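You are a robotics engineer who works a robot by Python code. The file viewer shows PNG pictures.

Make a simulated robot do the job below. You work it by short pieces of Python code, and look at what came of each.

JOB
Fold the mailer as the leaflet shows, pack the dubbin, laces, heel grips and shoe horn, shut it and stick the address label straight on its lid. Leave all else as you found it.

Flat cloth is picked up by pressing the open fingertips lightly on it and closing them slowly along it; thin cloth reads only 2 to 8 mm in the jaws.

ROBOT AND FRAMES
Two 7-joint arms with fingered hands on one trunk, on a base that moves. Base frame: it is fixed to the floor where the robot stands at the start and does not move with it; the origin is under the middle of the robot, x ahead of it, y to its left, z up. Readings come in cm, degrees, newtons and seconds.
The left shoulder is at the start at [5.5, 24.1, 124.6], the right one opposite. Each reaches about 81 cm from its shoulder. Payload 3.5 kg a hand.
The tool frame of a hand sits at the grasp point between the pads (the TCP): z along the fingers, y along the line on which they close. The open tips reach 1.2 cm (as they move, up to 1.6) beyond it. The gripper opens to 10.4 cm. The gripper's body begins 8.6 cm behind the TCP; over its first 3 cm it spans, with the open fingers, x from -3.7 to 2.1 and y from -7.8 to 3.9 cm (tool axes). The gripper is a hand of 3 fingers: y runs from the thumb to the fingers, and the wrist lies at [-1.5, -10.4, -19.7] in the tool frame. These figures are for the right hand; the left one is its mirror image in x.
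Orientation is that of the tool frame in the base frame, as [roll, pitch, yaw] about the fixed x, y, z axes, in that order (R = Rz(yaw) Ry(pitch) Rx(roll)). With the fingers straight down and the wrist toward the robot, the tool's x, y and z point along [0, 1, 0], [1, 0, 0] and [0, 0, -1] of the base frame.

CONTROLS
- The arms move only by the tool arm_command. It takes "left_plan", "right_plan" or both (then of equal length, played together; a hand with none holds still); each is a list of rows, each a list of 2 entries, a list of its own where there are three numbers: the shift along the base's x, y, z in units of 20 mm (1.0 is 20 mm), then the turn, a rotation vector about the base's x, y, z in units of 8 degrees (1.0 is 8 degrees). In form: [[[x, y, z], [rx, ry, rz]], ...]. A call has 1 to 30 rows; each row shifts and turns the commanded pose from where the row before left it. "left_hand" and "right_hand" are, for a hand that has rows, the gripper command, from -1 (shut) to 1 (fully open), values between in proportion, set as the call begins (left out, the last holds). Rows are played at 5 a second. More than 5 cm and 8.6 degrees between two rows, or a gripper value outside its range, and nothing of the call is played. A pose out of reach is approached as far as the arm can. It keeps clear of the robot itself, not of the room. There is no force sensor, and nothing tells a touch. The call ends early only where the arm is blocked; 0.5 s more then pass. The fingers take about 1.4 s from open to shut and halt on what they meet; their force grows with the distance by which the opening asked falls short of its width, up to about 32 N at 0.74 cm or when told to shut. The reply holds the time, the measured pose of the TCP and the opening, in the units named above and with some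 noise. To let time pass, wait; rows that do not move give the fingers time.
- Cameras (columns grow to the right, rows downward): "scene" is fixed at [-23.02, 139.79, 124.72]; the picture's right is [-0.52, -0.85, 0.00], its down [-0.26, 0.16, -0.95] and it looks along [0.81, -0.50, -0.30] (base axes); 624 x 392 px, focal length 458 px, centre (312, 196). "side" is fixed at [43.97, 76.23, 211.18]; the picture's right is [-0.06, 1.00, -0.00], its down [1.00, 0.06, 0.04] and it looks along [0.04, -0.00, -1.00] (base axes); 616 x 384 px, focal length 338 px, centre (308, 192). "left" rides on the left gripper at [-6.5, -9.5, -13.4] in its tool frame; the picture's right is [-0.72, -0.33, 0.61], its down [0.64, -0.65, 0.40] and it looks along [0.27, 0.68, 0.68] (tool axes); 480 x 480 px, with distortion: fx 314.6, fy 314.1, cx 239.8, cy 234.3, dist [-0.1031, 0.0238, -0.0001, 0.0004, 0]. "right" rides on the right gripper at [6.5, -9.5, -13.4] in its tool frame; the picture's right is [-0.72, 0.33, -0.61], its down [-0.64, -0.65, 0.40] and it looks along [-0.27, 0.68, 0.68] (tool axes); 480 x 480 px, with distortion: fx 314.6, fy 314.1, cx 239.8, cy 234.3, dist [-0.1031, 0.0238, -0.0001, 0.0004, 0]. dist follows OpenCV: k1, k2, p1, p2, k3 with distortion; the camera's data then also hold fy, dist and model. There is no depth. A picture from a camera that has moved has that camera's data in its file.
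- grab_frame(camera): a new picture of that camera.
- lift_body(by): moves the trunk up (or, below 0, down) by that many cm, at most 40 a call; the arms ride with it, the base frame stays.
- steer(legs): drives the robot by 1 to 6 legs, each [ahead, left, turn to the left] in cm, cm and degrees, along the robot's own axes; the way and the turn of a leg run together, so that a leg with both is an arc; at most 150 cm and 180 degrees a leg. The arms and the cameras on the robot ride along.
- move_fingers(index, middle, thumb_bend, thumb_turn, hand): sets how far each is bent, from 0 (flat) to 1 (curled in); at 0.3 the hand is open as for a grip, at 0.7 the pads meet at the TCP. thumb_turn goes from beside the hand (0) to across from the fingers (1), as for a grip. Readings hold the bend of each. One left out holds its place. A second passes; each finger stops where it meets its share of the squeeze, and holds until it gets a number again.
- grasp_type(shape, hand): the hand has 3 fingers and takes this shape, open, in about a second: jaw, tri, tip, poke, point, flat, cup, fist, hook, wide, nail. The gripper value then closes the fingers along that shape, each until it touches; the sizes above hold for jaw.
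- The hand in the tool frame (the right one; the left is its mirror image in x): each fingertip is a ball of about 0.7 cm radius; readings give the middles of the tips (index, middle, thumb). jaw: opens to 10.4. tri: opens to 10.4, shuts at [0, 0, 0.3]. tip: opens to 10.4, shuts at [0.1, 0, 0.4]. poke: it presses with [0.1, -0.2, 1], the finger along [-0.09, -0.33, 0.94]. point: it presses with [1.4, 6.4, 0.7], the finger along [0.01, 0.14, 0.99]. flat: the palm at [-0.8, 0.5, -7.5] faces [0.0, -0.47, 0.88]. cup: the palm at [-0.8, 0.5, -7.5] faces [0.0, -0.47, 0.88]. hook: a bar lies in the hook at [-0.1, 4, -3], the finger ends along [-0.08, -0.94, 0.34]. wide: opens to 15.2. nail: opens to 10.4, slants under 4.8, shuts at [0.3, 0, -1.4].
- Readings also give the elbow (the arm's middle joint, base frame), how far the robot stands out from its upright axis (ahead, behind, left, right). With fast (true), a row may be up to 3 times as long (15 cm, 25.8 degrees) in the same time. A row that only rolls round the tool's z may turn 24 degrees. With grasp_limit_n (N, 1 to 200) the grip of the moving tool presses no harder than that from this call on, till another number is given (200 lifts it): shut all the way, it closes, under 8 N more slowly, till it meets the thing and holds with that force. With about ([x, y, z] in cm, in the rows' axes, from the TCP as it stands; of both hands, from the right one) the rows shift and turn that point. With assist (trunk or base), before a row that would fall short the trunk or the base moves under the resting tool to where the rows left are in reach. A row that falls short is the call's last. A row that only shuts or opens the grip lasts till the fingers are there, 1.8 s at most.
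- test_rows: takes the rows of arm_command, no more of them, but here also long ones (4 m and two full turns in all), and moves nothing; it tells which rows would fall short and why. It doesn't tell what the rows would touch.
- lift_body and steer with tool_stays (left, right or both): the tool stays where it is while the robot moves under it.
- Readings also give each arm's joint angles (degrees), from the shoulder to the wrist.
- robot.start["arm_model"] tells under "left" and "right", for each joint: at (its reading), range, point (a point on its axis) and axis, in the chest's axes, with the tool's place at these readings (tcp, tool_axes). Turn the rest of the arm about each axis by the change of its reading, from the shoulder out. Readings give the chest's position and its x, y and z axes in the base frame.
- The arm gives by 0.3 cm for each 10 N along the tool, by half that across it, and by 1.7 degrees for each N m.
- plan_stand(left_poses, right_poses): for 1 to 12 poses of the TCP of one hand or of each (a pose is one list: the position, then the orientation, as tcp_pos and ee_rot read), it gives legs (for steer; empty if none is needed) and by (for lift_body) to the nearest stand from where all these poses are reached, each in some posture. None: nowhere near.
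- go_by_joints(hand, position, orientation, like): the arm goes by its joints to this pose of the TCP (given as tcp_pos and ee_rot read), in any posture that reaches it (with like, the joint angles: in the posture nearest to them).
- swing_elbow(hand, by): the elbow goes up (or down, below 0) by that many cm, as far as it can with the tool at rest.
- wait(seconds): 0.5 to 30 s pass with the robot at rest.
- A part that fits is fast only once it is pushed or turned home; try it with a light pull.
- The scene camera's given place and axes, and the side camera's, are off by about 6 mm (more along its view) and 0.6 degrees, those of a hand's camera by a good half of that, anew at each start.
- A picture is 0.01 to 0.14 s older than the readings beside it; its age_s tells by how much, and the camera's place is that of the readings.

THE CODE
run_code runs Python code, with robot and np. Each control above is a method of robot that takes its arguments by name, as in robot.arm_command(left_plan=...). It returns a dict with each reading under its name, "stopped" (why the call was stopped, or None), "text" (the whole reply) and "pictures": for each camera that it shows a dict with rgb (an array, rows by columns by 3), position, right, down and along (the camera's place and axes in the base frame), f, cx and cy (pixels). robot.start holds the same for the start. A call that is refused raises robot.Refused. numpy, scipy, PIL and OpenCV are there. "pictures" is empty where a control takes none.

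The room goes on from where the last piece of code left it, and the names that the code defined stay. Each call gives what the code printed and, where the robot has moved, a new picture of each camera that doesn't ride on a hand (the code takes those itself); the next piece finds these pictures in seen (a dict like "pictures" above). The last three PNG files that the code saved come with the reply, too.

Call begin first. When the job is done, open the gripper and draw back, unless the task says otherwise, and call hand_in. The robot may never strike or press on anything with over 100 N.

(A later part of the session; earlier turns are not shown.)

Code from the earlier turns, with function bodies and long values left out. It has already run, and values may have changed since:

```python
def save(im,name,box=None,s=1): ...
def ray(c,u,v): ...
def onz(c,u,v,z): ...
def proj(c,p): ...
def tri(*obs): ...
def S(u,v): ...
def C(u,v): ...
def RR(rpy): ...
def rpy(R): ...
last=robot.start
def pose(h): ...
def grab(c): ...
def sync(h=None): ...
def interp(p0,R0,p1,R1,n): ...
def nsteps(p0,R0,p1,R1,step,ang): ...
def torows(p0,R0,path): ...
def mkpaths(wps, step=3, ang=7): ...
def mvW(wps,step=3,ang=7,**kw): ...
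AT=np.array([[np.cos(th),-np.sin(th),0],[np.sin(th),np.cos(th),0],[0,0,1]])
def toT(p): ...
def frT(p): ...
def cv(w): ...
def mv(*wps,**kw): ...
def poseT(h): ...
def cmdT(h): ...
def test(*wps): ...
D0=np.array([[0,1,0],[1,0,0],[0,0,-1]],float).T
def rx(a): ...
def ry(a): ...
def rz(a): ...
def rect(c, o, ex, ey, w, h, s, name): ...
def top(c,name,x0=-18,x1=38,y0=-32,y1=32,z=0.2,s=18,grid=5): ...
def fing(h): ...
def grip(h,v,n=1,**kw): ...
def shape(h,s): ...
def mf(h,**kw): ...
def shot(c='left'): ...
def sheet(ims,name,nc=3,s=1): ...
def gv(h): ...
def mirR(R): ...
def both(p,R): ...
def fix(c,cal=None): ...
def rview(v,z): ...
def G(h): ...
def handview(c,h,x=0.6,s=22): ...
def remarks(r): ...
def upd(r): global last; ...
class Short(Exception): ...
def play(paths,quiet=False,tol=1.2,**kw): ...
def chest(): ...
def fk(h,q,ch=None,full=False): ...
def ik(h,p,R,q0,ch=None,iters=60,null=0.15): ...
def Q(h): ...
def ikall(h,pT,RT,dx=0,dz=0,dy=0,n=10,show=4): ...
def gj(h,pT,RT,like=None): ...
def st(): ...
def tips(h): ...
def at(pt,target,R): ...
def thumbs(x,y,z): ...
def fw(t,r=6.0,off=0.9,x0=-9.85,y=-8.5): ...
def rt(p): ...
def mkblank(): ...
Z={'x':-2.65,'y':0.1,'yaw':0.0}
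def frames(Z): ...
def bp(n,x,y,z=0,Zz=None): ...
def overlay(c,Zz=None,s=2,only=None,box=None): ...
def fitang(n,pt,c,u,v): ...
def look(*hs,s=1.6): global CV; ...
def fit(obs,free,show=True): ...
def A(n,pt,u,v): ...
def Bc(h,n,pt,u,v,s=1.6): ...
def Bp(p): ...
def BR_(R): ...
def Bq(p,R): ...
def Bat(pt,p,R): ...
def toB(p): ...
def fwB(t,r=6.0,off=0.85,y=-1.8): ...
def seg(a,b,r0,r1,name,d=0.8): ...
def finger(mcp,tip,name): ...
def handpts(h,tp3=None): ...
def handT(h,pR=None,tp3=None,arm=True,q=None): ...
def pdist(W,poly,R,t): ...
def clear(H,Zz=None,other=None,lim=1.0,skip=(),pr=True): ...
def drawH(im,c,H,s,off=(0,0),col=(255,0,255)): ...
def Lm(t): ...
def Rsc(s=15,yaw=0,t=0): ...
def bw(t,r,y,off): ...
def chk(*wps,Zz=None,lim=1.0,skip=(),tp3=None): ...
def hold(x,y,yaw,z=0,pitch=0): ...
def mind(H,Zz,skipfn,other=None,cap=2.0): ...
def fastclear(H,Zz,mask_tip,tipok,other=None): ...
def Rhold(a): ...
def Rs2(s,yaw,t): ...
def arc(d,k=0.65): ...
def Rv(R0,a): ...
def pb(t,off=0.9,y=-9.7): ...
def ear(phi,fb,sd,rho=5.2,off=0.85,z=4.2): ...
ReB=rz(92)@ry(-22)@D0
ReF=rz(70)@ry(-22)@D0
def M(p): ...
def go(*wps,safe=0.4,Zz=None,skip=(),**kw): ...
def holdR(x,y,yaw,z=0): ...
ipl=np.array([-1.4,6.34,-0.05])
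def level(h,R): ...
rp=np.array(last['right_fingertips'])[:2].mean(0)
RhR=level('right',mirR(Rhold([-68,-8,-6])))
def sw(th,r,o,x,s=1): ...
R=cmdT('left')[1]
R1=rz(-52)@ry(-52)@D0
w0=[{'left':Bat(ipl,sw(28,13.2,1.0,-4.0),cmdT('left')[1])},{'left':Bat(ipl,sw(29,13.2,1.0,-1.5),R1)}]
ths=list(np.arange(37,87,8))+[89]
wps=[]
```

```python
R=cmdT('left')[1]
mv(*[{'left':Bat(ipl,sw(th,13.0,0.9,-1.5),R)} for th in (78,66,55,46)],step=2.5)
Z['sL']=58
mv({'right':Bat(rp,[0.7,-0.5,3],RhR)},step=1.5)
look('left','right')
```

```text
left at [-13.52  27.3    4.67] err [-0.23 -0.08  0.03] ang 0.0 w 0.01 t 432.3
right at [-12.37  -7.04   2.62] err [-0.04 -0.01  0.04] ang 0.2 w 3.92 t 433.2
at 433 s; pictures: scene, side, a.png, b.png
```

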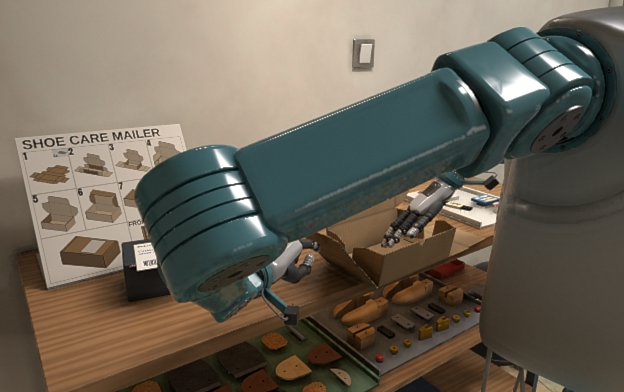

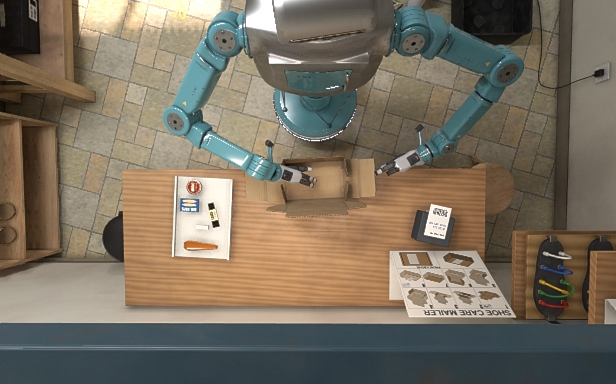

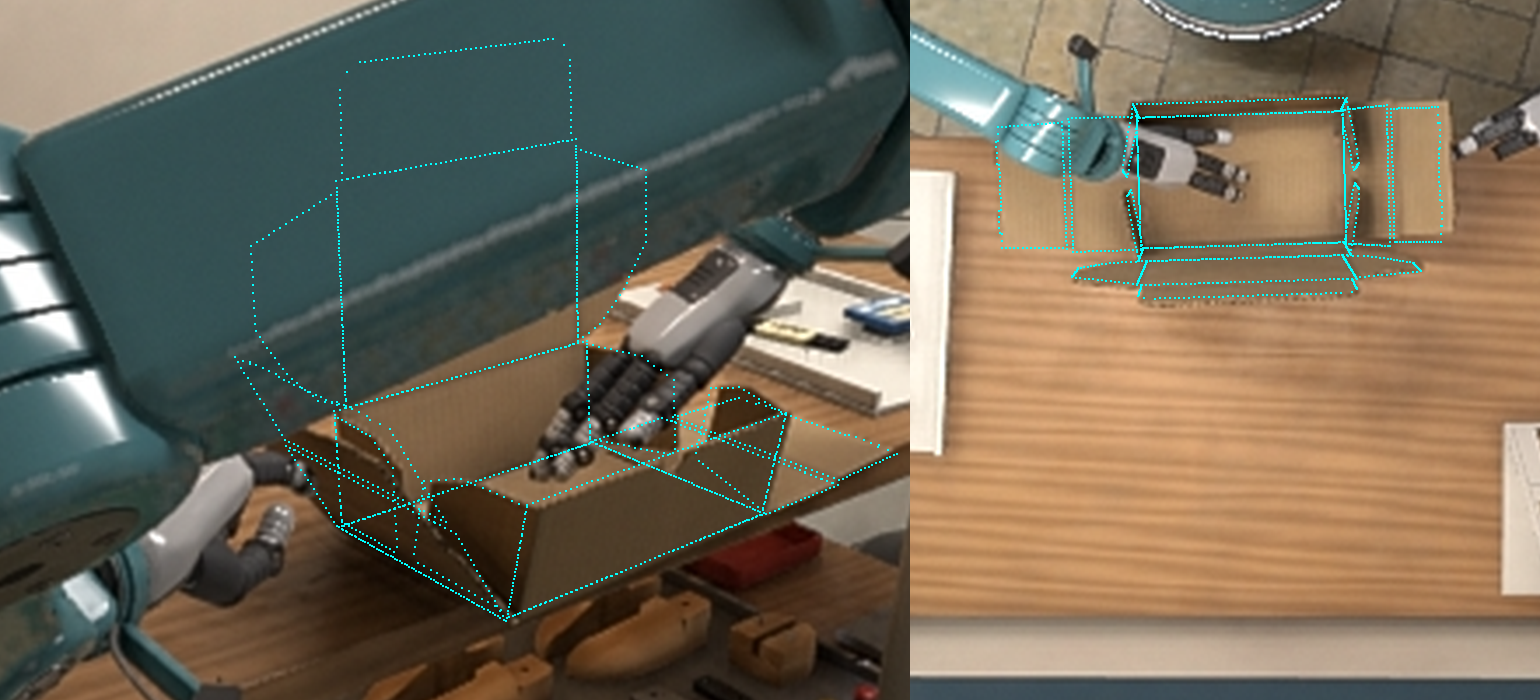

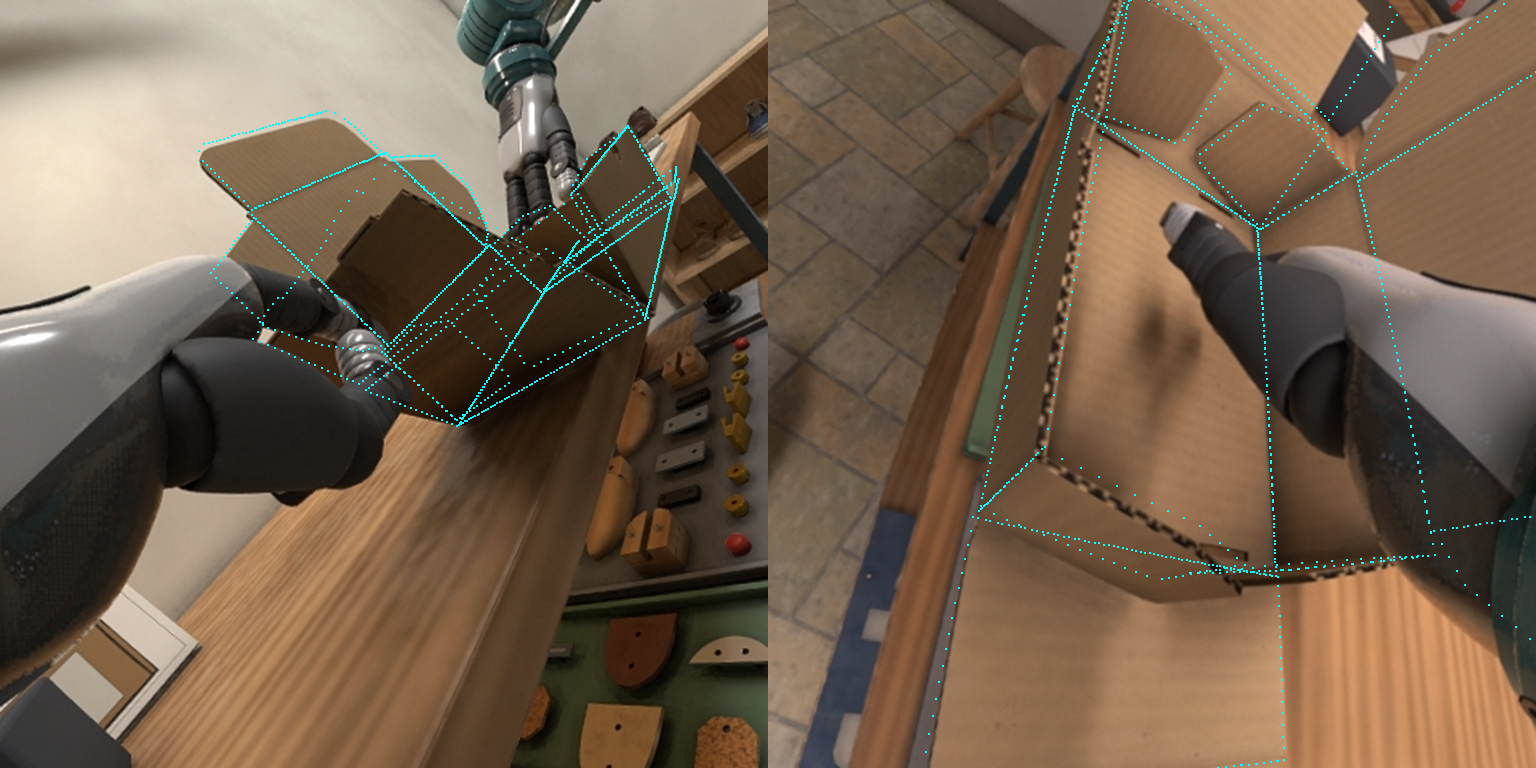

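```python
print(ReB.round(2),ReF.round(2))
Z.update(sL=55,eFR=74,eBR=76)
go({'right':Bat(rp,[0.7,-0.5,12],RhR),'left':Bat(ipl,[-3,27,12],cmdT('left')[1])},{'right':Bat(rp,[0,-17,14],RhR),'left':Bat(ipl,[-1,22,19],rz(-60)@ry(-15)@D0)},safe=0.2)
shape('right','point');shape('left','flat');mf('left',index=0.14,middle=0.08)
print(fing('left'),fing('right'))
lp=np.array(last['left_fingertips'])[:2].mean(0)
RhL=level('left',Rhold([-62,-8,-6]))
chk({'left':Bat(lp,[0.7,0.5,17],RhL)},{'left':Bat(lp,[0.7,0.5,0.9],RhL)},skip=('floor','table'),lim=1.5)
```

```text
[[-1.   -0.03 -0.01]
 [-0.03  0.93  0.37]
 [ 0.    0.37 -0.93]] [[-0.94  0.32  0.13]
 [ 0.34  0.87  0.35]
 [ 0.    0.37 -0.93]]
left at [-13.87  29.66  17.29] err [-0.36  0.09 -0.02] ang 0.1 w 0.01 t 435.5
right at [-12.67 -23.53  13.49] err [-0.14  0.01 -0.09] ang 0.2 w 3.91 t 435.5
('fingers', 4.09, [0.14, 0.08, 0.33, 0.04], [[-0.9, 8.13, -0.96], [1.12, 9.39, -0.97], [-4.08, 5.77, -4.95]]) ('point', 9.61, [0.29, 1.0, 0.99, 0.87], [[1.33, 6.14, 0.0], [-0.99, -0.66, -5.75], [1.74, 3.1, -2.74]])
level by 9.1
chk n 13 {'l:th1/F': (0.5, 12), 'l:th2/F': (0.6, 12), 'l:thT/F': (0.7, 12)} margin {'left': 0} err {'left': np.float64(3.4)}
at 438 s; pictures: scene, side
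```

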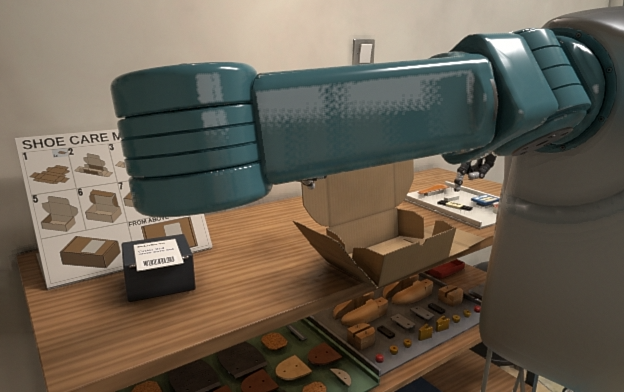

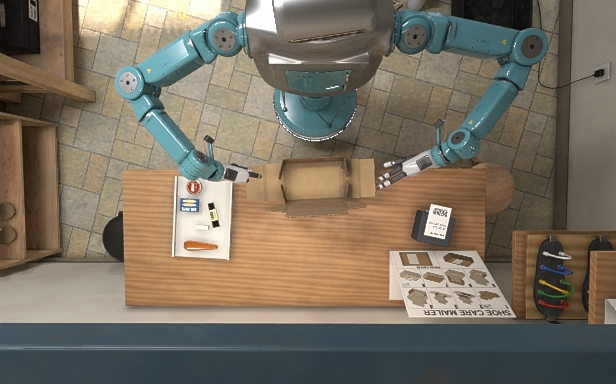

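```python
st()
RhL=level('left',Rhold([-66,-8,-6]))
wps=[{'left':Bat(lp,[0.9,19,15.5],RhL)},{'left':Bat(lp,[0.9,8,11],RhL)},{'left':Bat(lp,[0.9,0.5,3],RhL)}]
chk(*wps,lim=1.5)
test(*wps)
```

```text
base [-0.9, 75.44, 3.6] chest [-51.22   2.6   39.37] [-30.7, 44.7]
left [-13.87  29.65  17.26] [ 60.9  86.1 -63.6 120.6 -65.   37.9 138.4] elbow [-44.7   56.62  37.4 ]
right [-12.67 -23.51  13.47] [ 60.   69.  -56.1 113.8  94.6 -64.4 -31.6] elbow [-37.68 -48.6   32.42]
level by 9.1
chk n 10 {'l:th2/F': (1.2, 9), 'l:thT/F': (1.4, 9)} margin {'left': 0} err {'left': np.float64(1.3)}
every row is in reach
left fingertips at the last pose, as now bent (base frame): [[44.2, 78.0, 84.9], [46.6, 77.7, 85.0], [40.3, 78.1, 89.0]]
at 438 s; pictures: scene, side
```

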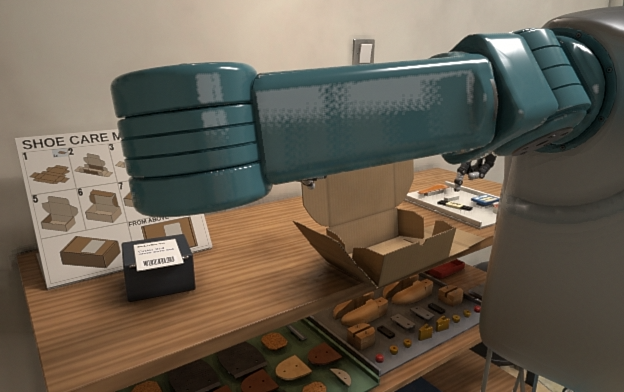

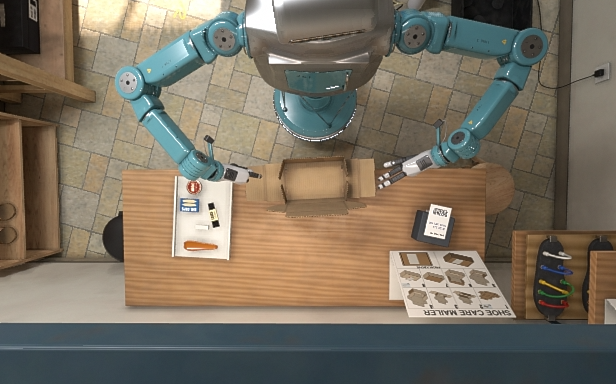

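```python
ikall('left',*Bat(lp,[0.9,0.5,1],RhL),n=14)
print()
ikall('left',*Bq([0,11,3],rz(-90)@D0),n=14)
print()
ikall('left',*Bq([0,16,16],rz(-90)@D0),n=14)
print()
o=ikall('left',*cmdT('left'),n=14)
```

```text
left [ 53.  37. -71. 109.  52. -57.   1.] margin 35 elbow [-30.  43.  22.]
   left [ 38.  31. -51. 109.  48. -69. -10.] margin 35 elbow [-34.  40.  17.]
   left [ 24.  15. -29. 109.  37. -84. -27.] margin 31 elbow [-39.  33.  12.]
   left [  88.   36. -116.  109. -126.   33. -153.] margin 19 elbow [-24.  42.  34.]

   left [ 47.  31. -48.  94.  75. -74. -47.] margin 41 elbow [-31.  40.  20.]
   left [  51.   34.  -55.   94. -101.   69.  135.] margin 37 elbow [-30.  42.  21.]
   left [ 65.  39. -76.  94. -90.  56. 136.] margin 36 elbow [-28.  44.  26.]
   left [  91.   38. -113.   94.  -66.   34.  130.] margin 34 elbow [-24.  43.  35.]

   left [ 74.  49. -65. 104. 100. -71. -40.] margin 40 elbow [-29.  48.  32.]
   left [ 83.  51. -78. 104. -75.  64. 139.] margin 33 elbow [-29.  48.  35.]
   left [ 58.  40. -42. 104. -91.  86. 141.] margin 29 elbow [-29.  45.  26.]
   left [ 56.  38. -39. 104.  87. -88. -39.] margin 27 elbow [-29.  44.  25.]

   left [ 76.  86. -79. 120. 115. -37. -42.] margin 24 elbow [-45.  57.  38.]
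   left [ 85.  86. -89. 120. -64.  36. 138.] margin 24 elbow [-44.  57.  38.]
   left [ 63.  85. -65. 120. -66.  38. 139.] margin 24 elbow [-45.  57.  37.]
   left [ 13.  62.   0. 120.  95. -64. -32.] margin 24 elbow [-45.  53.  25.]
at 438 s; pictures: none, as the robot has not moved
```

```python
def simj(h,q1,n=12,lim=4):
    q0=np.array(Q(h));w={}
    for t in np.linspace(0,1,n):
        q=q0+(np.array(q1)-q0)*t;p,R=fk(h,q)[:2]
        for k,v in clear(handT(h,(toT(p),AT.T@R),q=q),None,handT('left' if h=='right' else 'right'),lim,(),False).items(): w[k]=min(v,w.get(k,99))
    print('simj',dict(sorted(w.items(),key=lambda kv:kv[1])));return min(w.values()) if w else 99
q1=[62,85,-64,120,113,-38,-41]
if simj('left',q1)>3:
    gj('left',*cmdT('left'),like=q1)
    go(*wps)
    st();print(toB(tips('left')).round(2))
    look('left','right')
```

```text
simj {}
left [-13.48  29.76  17.29] [ 66.2  86.  -68.  120.8 114.5 -37.7 -40.5]
left at [-13.09   9.9    2.67] err [-0.15 -0.14  0.14] ang 0.2 w 4.09 t 445.1
base [-0.89, 75.44, 3.6] chest [-51.26   2.68  38.97] [-30.3, 45.1]
left [-13.09   9.9    2.67] [ 63.4  39.6 -79.8 111.6  56.  -55.1   7.6] elbow [-28.07  43.82  24.99]
right [-12.67 -23.51  13.48] [ 62.2  69.6 -57.9 114.2  95.3 -64.  -31.3] elbow [-37.44 -48.89  32.69]
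[[-0.55  0.66  3.  ]
 [ 1.91  0.2   3.11]
 [-4.33  1.06  7.15]]
at 445 s; pictures: scene, side, a.png, b.png
```

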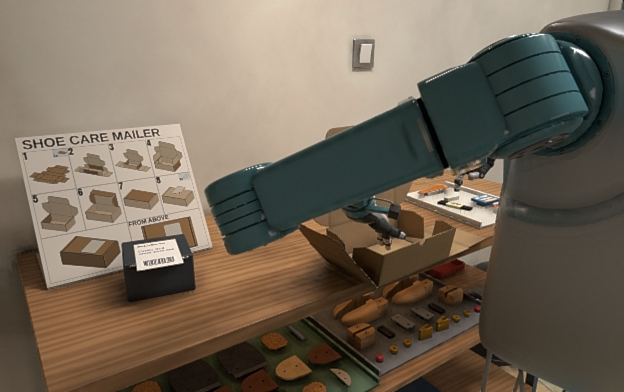

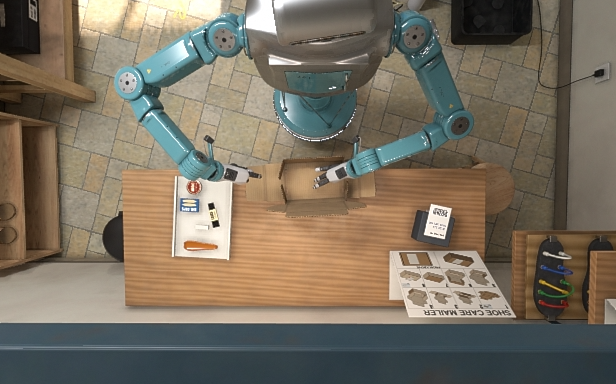

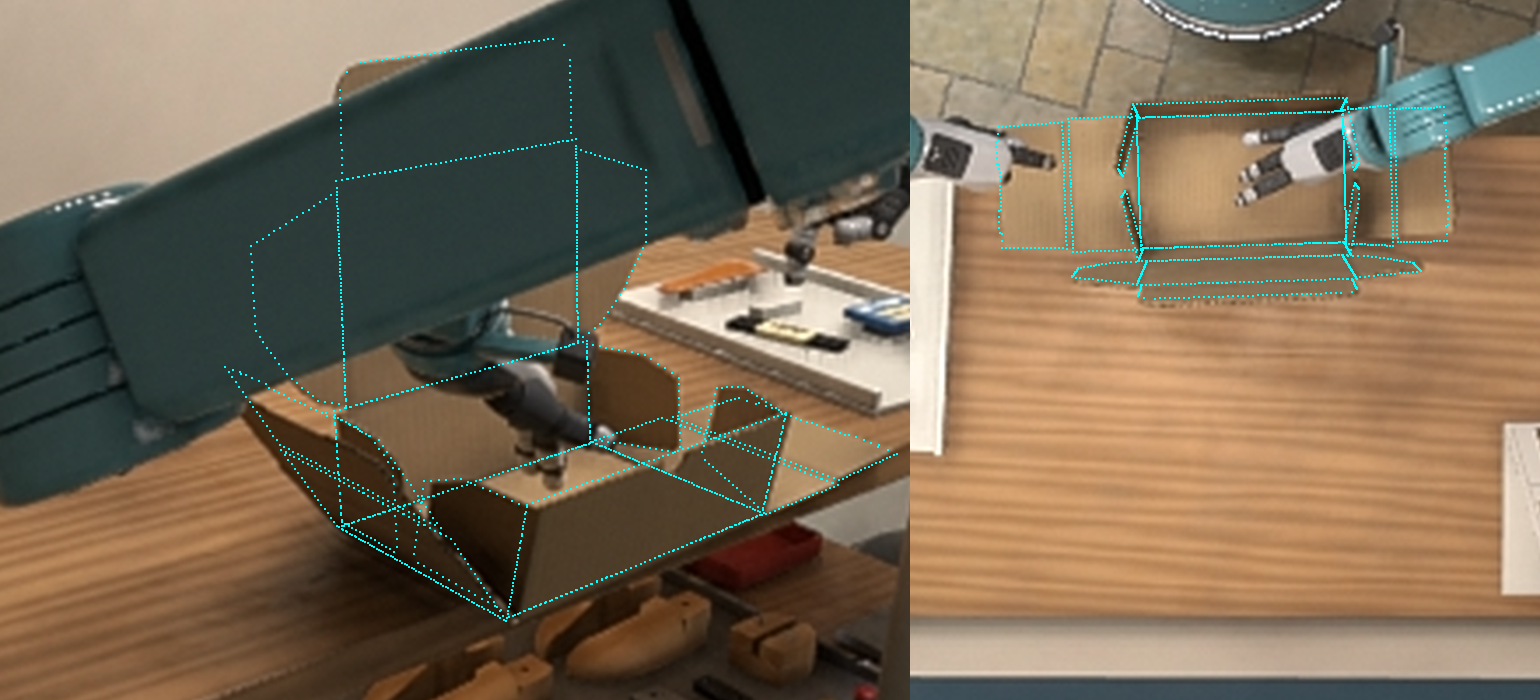

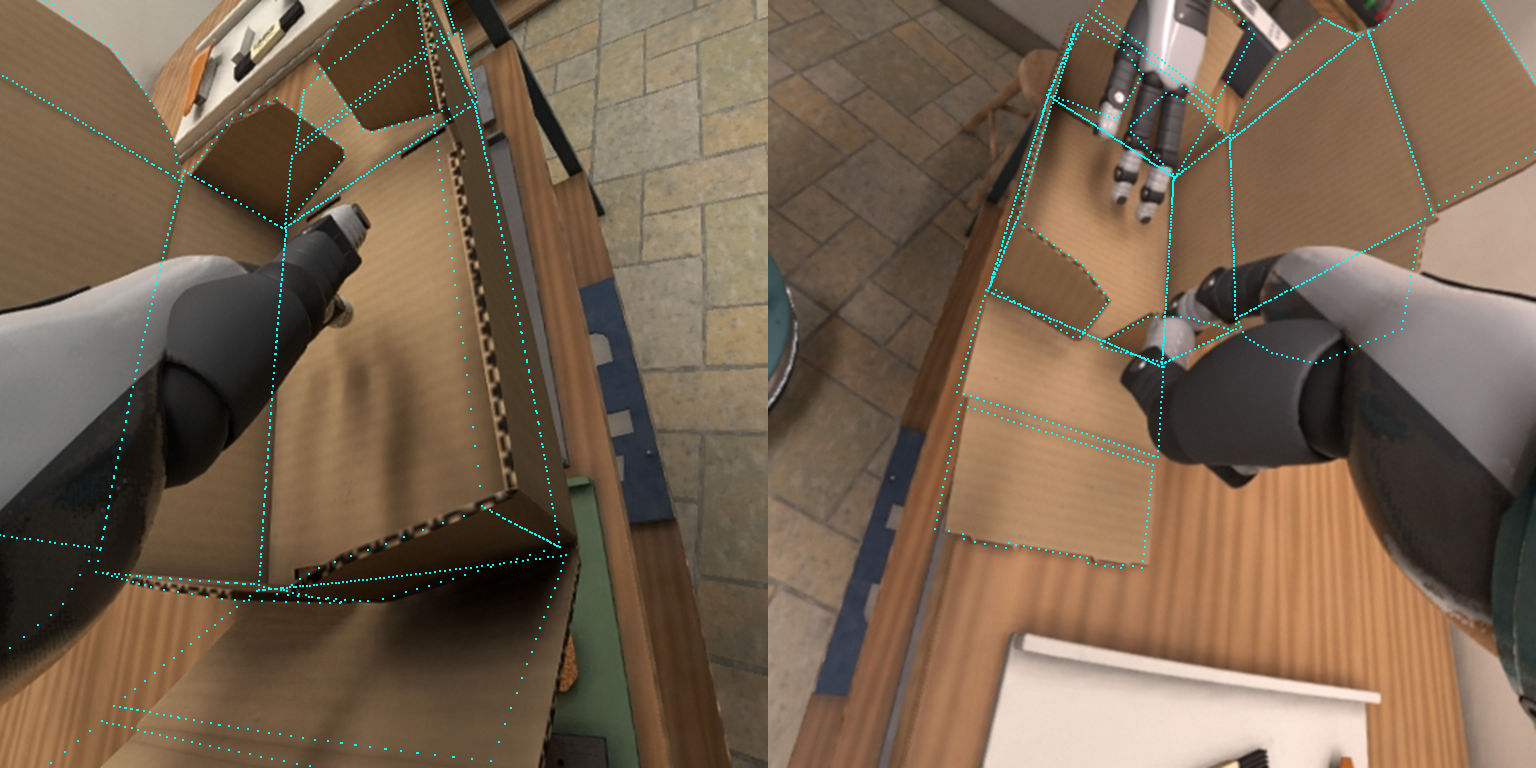

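```python
fit([Bc('left','floor',(7.15,11.25),270,591),Bc('left','floor',(-7.15,11.25),578,548),Bc('left','F',(-14.35,11),513,492),Bc('left','floor',(7.15,-11.25),286,229),Bc('right','iR',(-6.6,-26.45),947,532),Bc('right','iR',(6.6,-26.45),1149,565),Bc('right','sR',(-7.3,-18.7),965,394),Bc('right','floor',(-7.15,-11.25),992,293),Bc('right','floor',(7.15,11.25),1174,177),Bc('right','B',(14.45,11),1231,136),Bc('right','B',(14.45,-11),1238,322),Bc('left','eBR',(7.6,-17.5),345,153),Bc('left','eFR',(-7.6,-17.5),364,130),Bc('left','eBR',(12.6,-17.7),276,98),Bc('right','eFR',(-12.6,-17.7),1110,300),A('iL',(-6.6,26.45),1449,101),A('iL',(6.6,26.45),1452,232)],['x','y','yaw','sL','F','B','eBR','eFR'])
def pp(n,xy,o,Zz=None):
    R,t=frames(Zz or Z)[n];return R@np.array([xy[0],xy[1],-o])+t
mv({'left':Bat(lp,[0.9,0.5,0.3],RhL)},step=1)
ip=np.array([1.35,6.25,0.0])
def earp(n,phi,o=0.85,dw=0):
    Zz=dict(Z);Zz[n]=phi;Zz[n[1]]+=dw
    return pp(n,((-1 if n[1]=='F' else 1)*9.6,(16.2 if n[2]=='L' else -16.2)),o,Zz)
def doear(h,n,R,pt,to=132):
    a=Z[n];st_=earp(n,a,2.0)
    go({h:at(pt,st_+[0,0,7],R)},{h:at(pt,st_,R)},safe=0.2)
    ph=np.linspace(a,to,7)
    go(*[{h:at(pt,earp(n,f,0.85,1.5*min(1,i/2)),R)} for i,f in enumerate(ph)],skip=(n,),safe=0.1,step=1.2)
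    mv(*[{h:at(pt,earp(n,f,0.95,1),R)} for f in (to-15,to-30,to-45,to-55)],step=1.5)
print(earp('eFR',74),earp('eFR',132),earp('eBR',76),earp('eBR',132))
ReF2=rz(78)@ry(-20)@D0
doear('right','eFR',BR_(ReF2),ip)
Z['eFR']=90
look('left','right')
```

```text
{'x': -10.01, 'y': 1.73, 'yaw': 3.31, 'sL': 52.29, 'F': 80.37, 'B': 83.26, 'eBR': 73.54, 'eFR': 73.25} res [3.8 1.4 0.5 1.3 1.7 0.3 2.1 1.6 3.6 4.9 2.8 2.2 0.6 0.7 0.3 0.6 0.7]
left at [-13.31   9.72   0.23] err [ 0.04 -0.28  0.4 ] ang 0.7 w 4.09 t 446.2
[-12.1  -11.66   3.26] [-12.72  -6.59   3.21] [ -6.63 -11.18   3.05] [-6.51 -6.23  3.  ]
right at [-12.34 -18.92   0.87] err [-0.39 -0.06 -0.19] ang 0.1 w 9.61 t 448.1
right at [-12.31 -12.57   0.91] err [-0.12  0.03 -0.05] ang 0.2 w 9.61 t 450.0
right at [-11.67 -17.42   0.97] err [-0.15  0.09 -0.09] ang 0.2 w 9.61 t 451.3
at 451 s; pictures: scene, side, a.png, b.png
```

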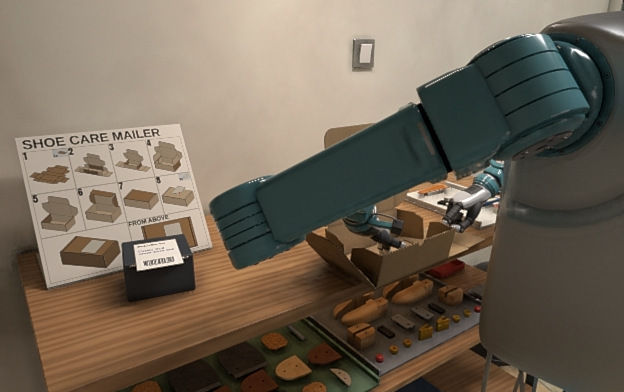

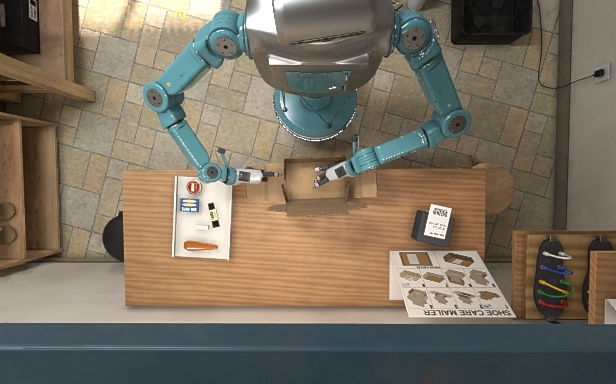

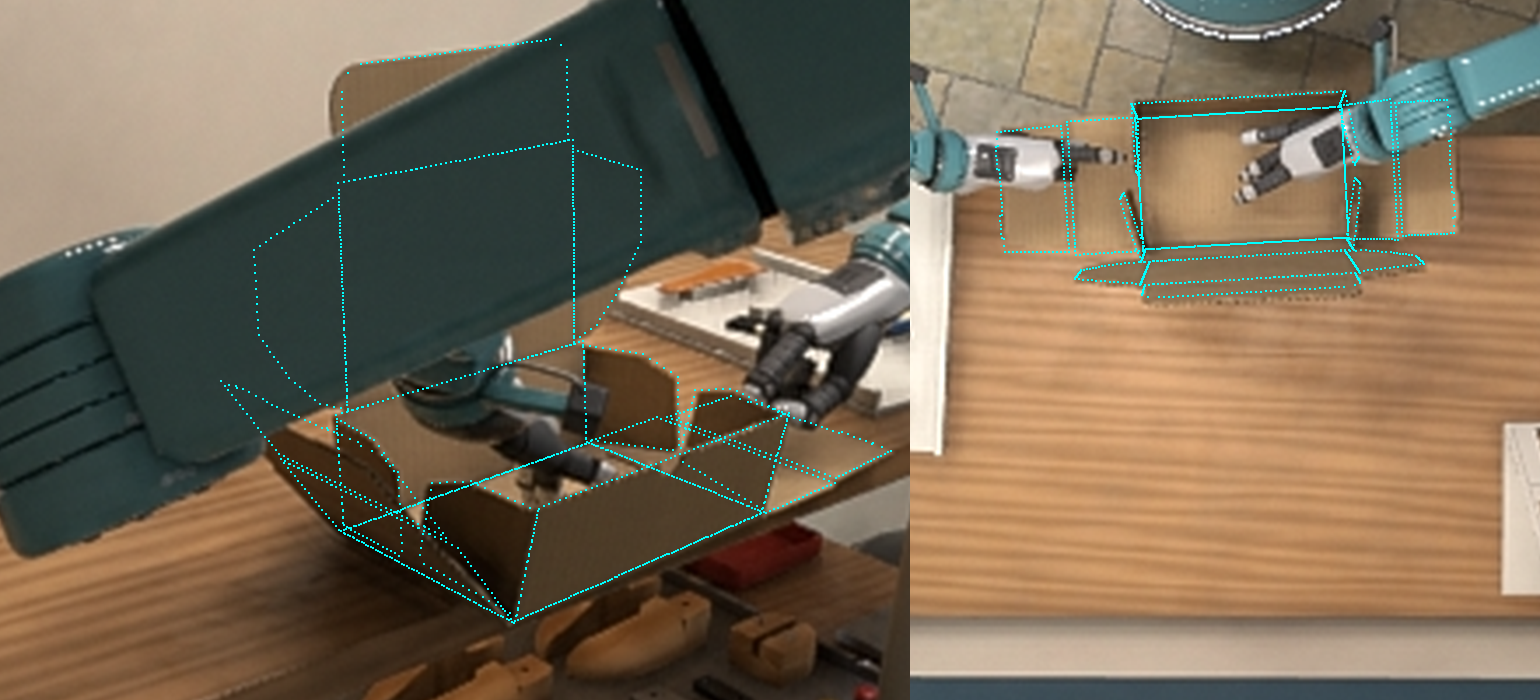

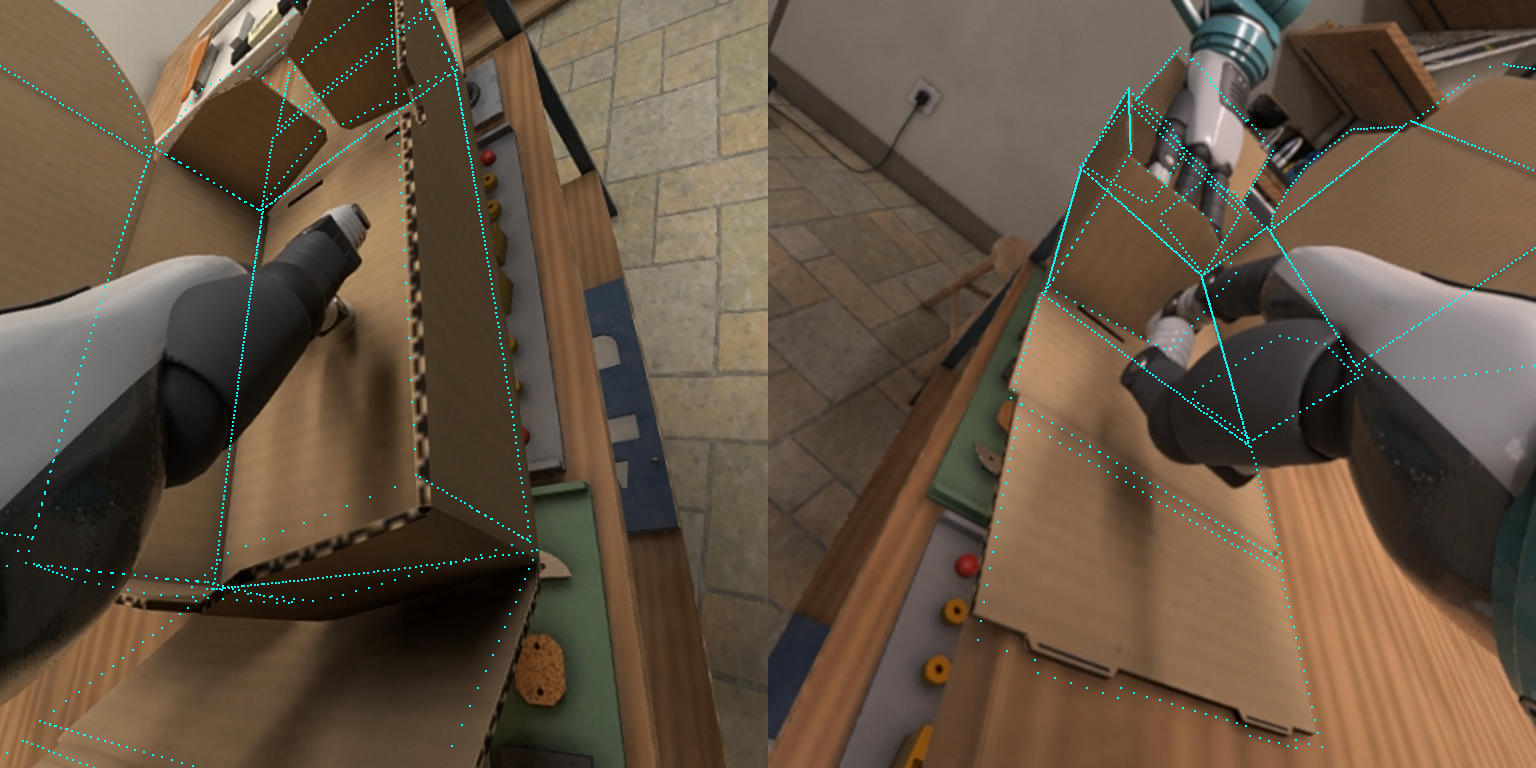

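```python
Z['y']+=0.4;Z['sL']=50
p,R=cmdT('right');mv({'right':(p+[0,-1.5,0],None)},{'right':(p+[0,-1.5,7],None)})
doear('right','eBR',BR_(rz(90)@ry(-20)@D0),ip)
Z['eBR']=89
p,R=cmdT('right');mv({'right':(p+[0,-1.5,0],None)},{'right':(p+[-2,-6,8],None)})
look('left','right')
```

```text
right at [-11.76 -19.04   8.01] err [-0.24 -0.03 -0.05] ang 0.4 w 9.61 t 452.6
right at [ -4.69 -17.79   0.93] err [-0.24  0.06  0.07] ang 0.3 w 9.61 t 454.3
right at [ -5.1  -11.57   0.7 ] err [-0.2   0.05 -0.06] ang 0.2 w 9.61 t 456.2
right at [ -5.15 -16.71   0.97] err [-0.14 -0.13  0.13] ang 0.3 w 9.61 t 457.5
right at [ -7.15 -22.62   8.94] err [-0.15 -0.04  0.1 ] ang 0.4 w 9.61 t 459.1
at 459 s; pictures: scene, side, a.png, b.png
```

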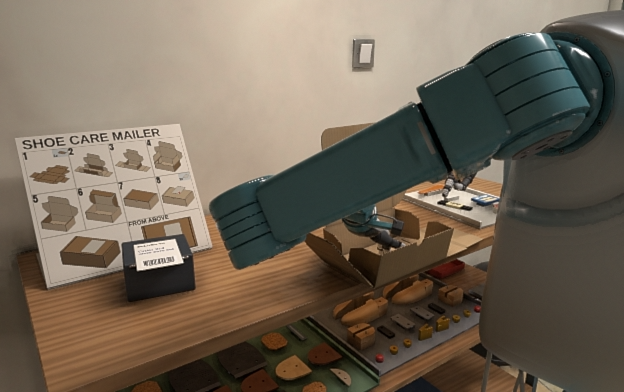

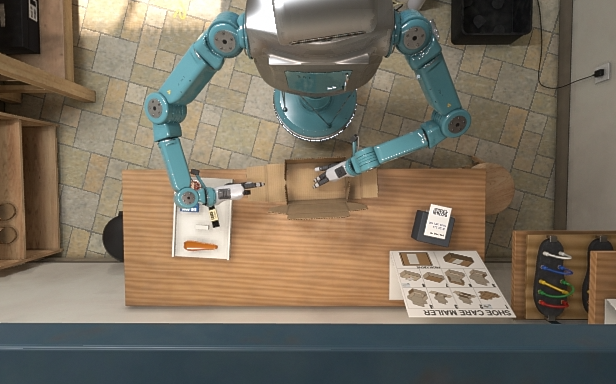

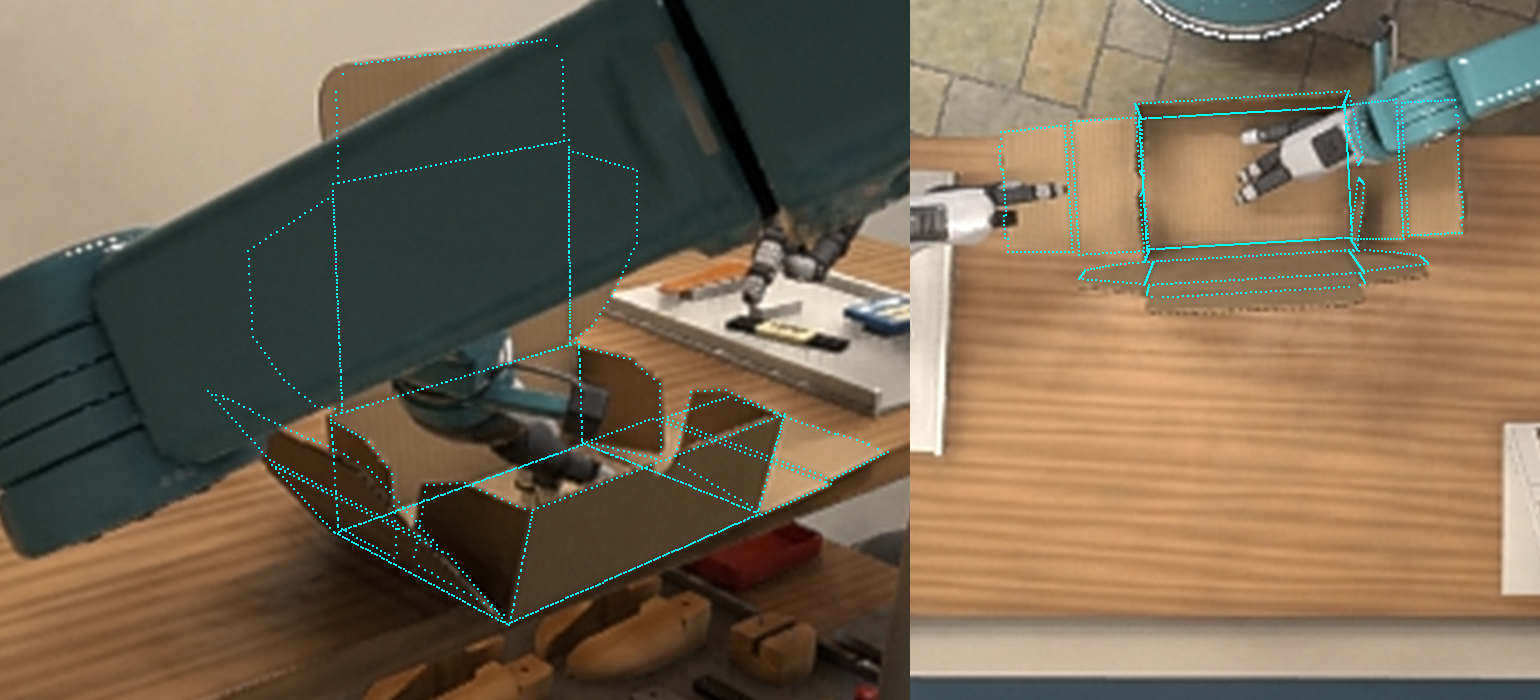

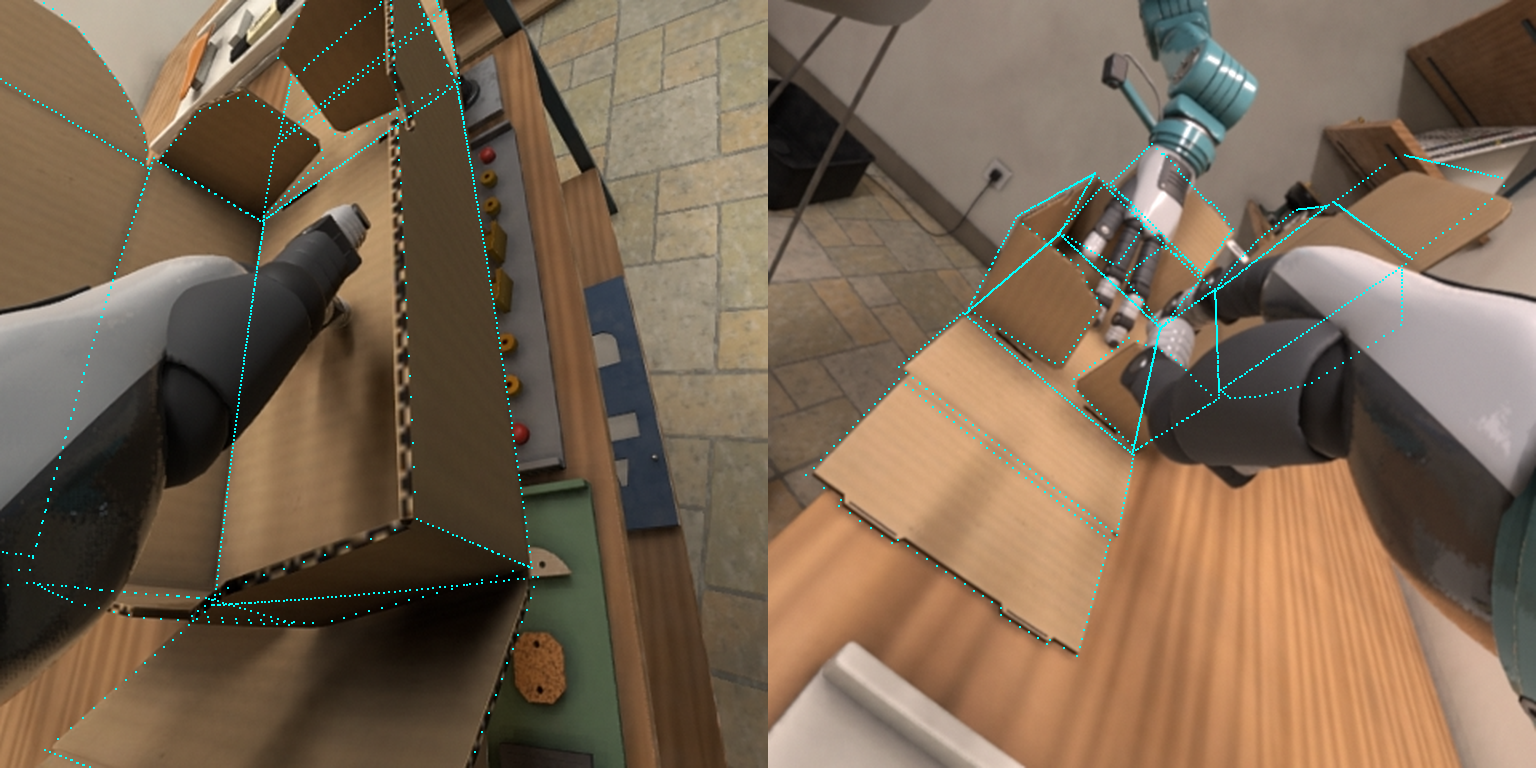

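```python
Z.update(x=-9.8,B=81,eFR=90,eBR=89)
go({'left':Bat(lp,[0.9,0.5,4],RhL)},{'left':Bat(lp,[0.9,9,11.5],RhL),'right':Bq([-6,-17,13],rz(45)@ry(-10)@D0)},safe=0.2,skip=('floor','table'))
shape('right','jaw');grip('right',0.0,n=3);print(fing('right'))
gR=rz(0)@D0
chk({'right':Bq([-7.6,-4,12.5],gR)},{'right':Bq([-7.6,-4,3.2],gR)},lim=1.5)
```

```text
left at [-13.72  18.84  11.18] err [-0.08 -0.05  0.15] ang 0.2 w 4.08 t 461.4
right at [-14.9  -15.19  12.84] err [-0.09  0.   -0.16] ang 0.3 w 0.0 t 461.4
('jaw', 5.15, [0.5, 0.5, 0.5, 1.0], [[0.6, 3.24, 0.4], [-1.08, 3.31, 0.38], [0.02, -3.39, 0.35]])
chk n 9 {} margin {'right': 3} err {'right': np.float64(0.0)}
at 464 s; pictures: scene, side
```

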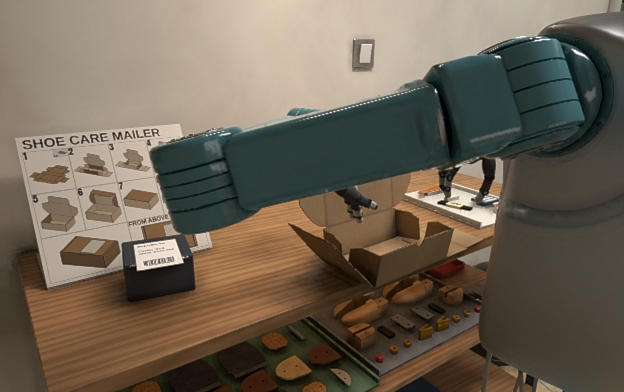

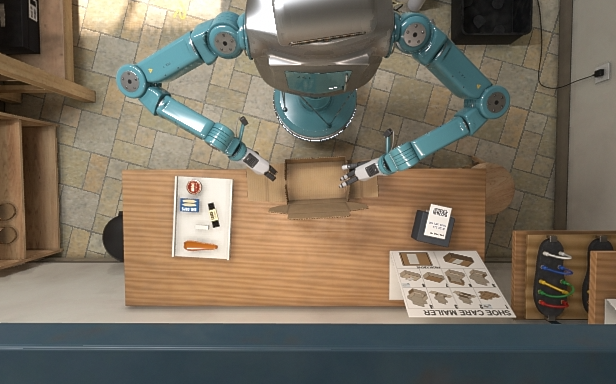

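```python
go({'right':Bq([-7.9,-4,10],gR)},{'right':Bq([-7.6,-4,3.2],gR)})
grip('right',-1,n=2,grasp_limit_n=18);print(fing('right'))
gp=np.array([-7.6,-4,3.2])
mv(holdR(-10.3,2,-2.5),step=1,ang=2)
Z.update(x=-10.3,y=2,yaw=-2.5)
grip('right',0.0,n=3,grasp_limit_n=200)
p,R=cmdT('right');mv({'right':(p+[-0.3,0,7],None)})
look('left','right')
```

```text
right at [-17.29  -2.31   2.87] err [-0.13 -0.   -0.33] ang 0.1 w 5.24 t 466.2
('jaw', 0.0, [0.7, 0.71, 0.69, 1.0], [[0.92, 0.2, 0.45], [-1.08, 0.38, 0.43], [0.01, -0.98, 0.27]])
right at [-18.28  -1.63   3.14] err [-0.21  0.04 -0.06] ang 0.3 w 0.0 t 470.2
right at [-18.47  -1.68   9.9 ] err [-0.1  -0.01 -0.3 ] ang 0.3 w 5.02 t 473.4
at 473 s; pictures: scene, side, a.png, b.png
```

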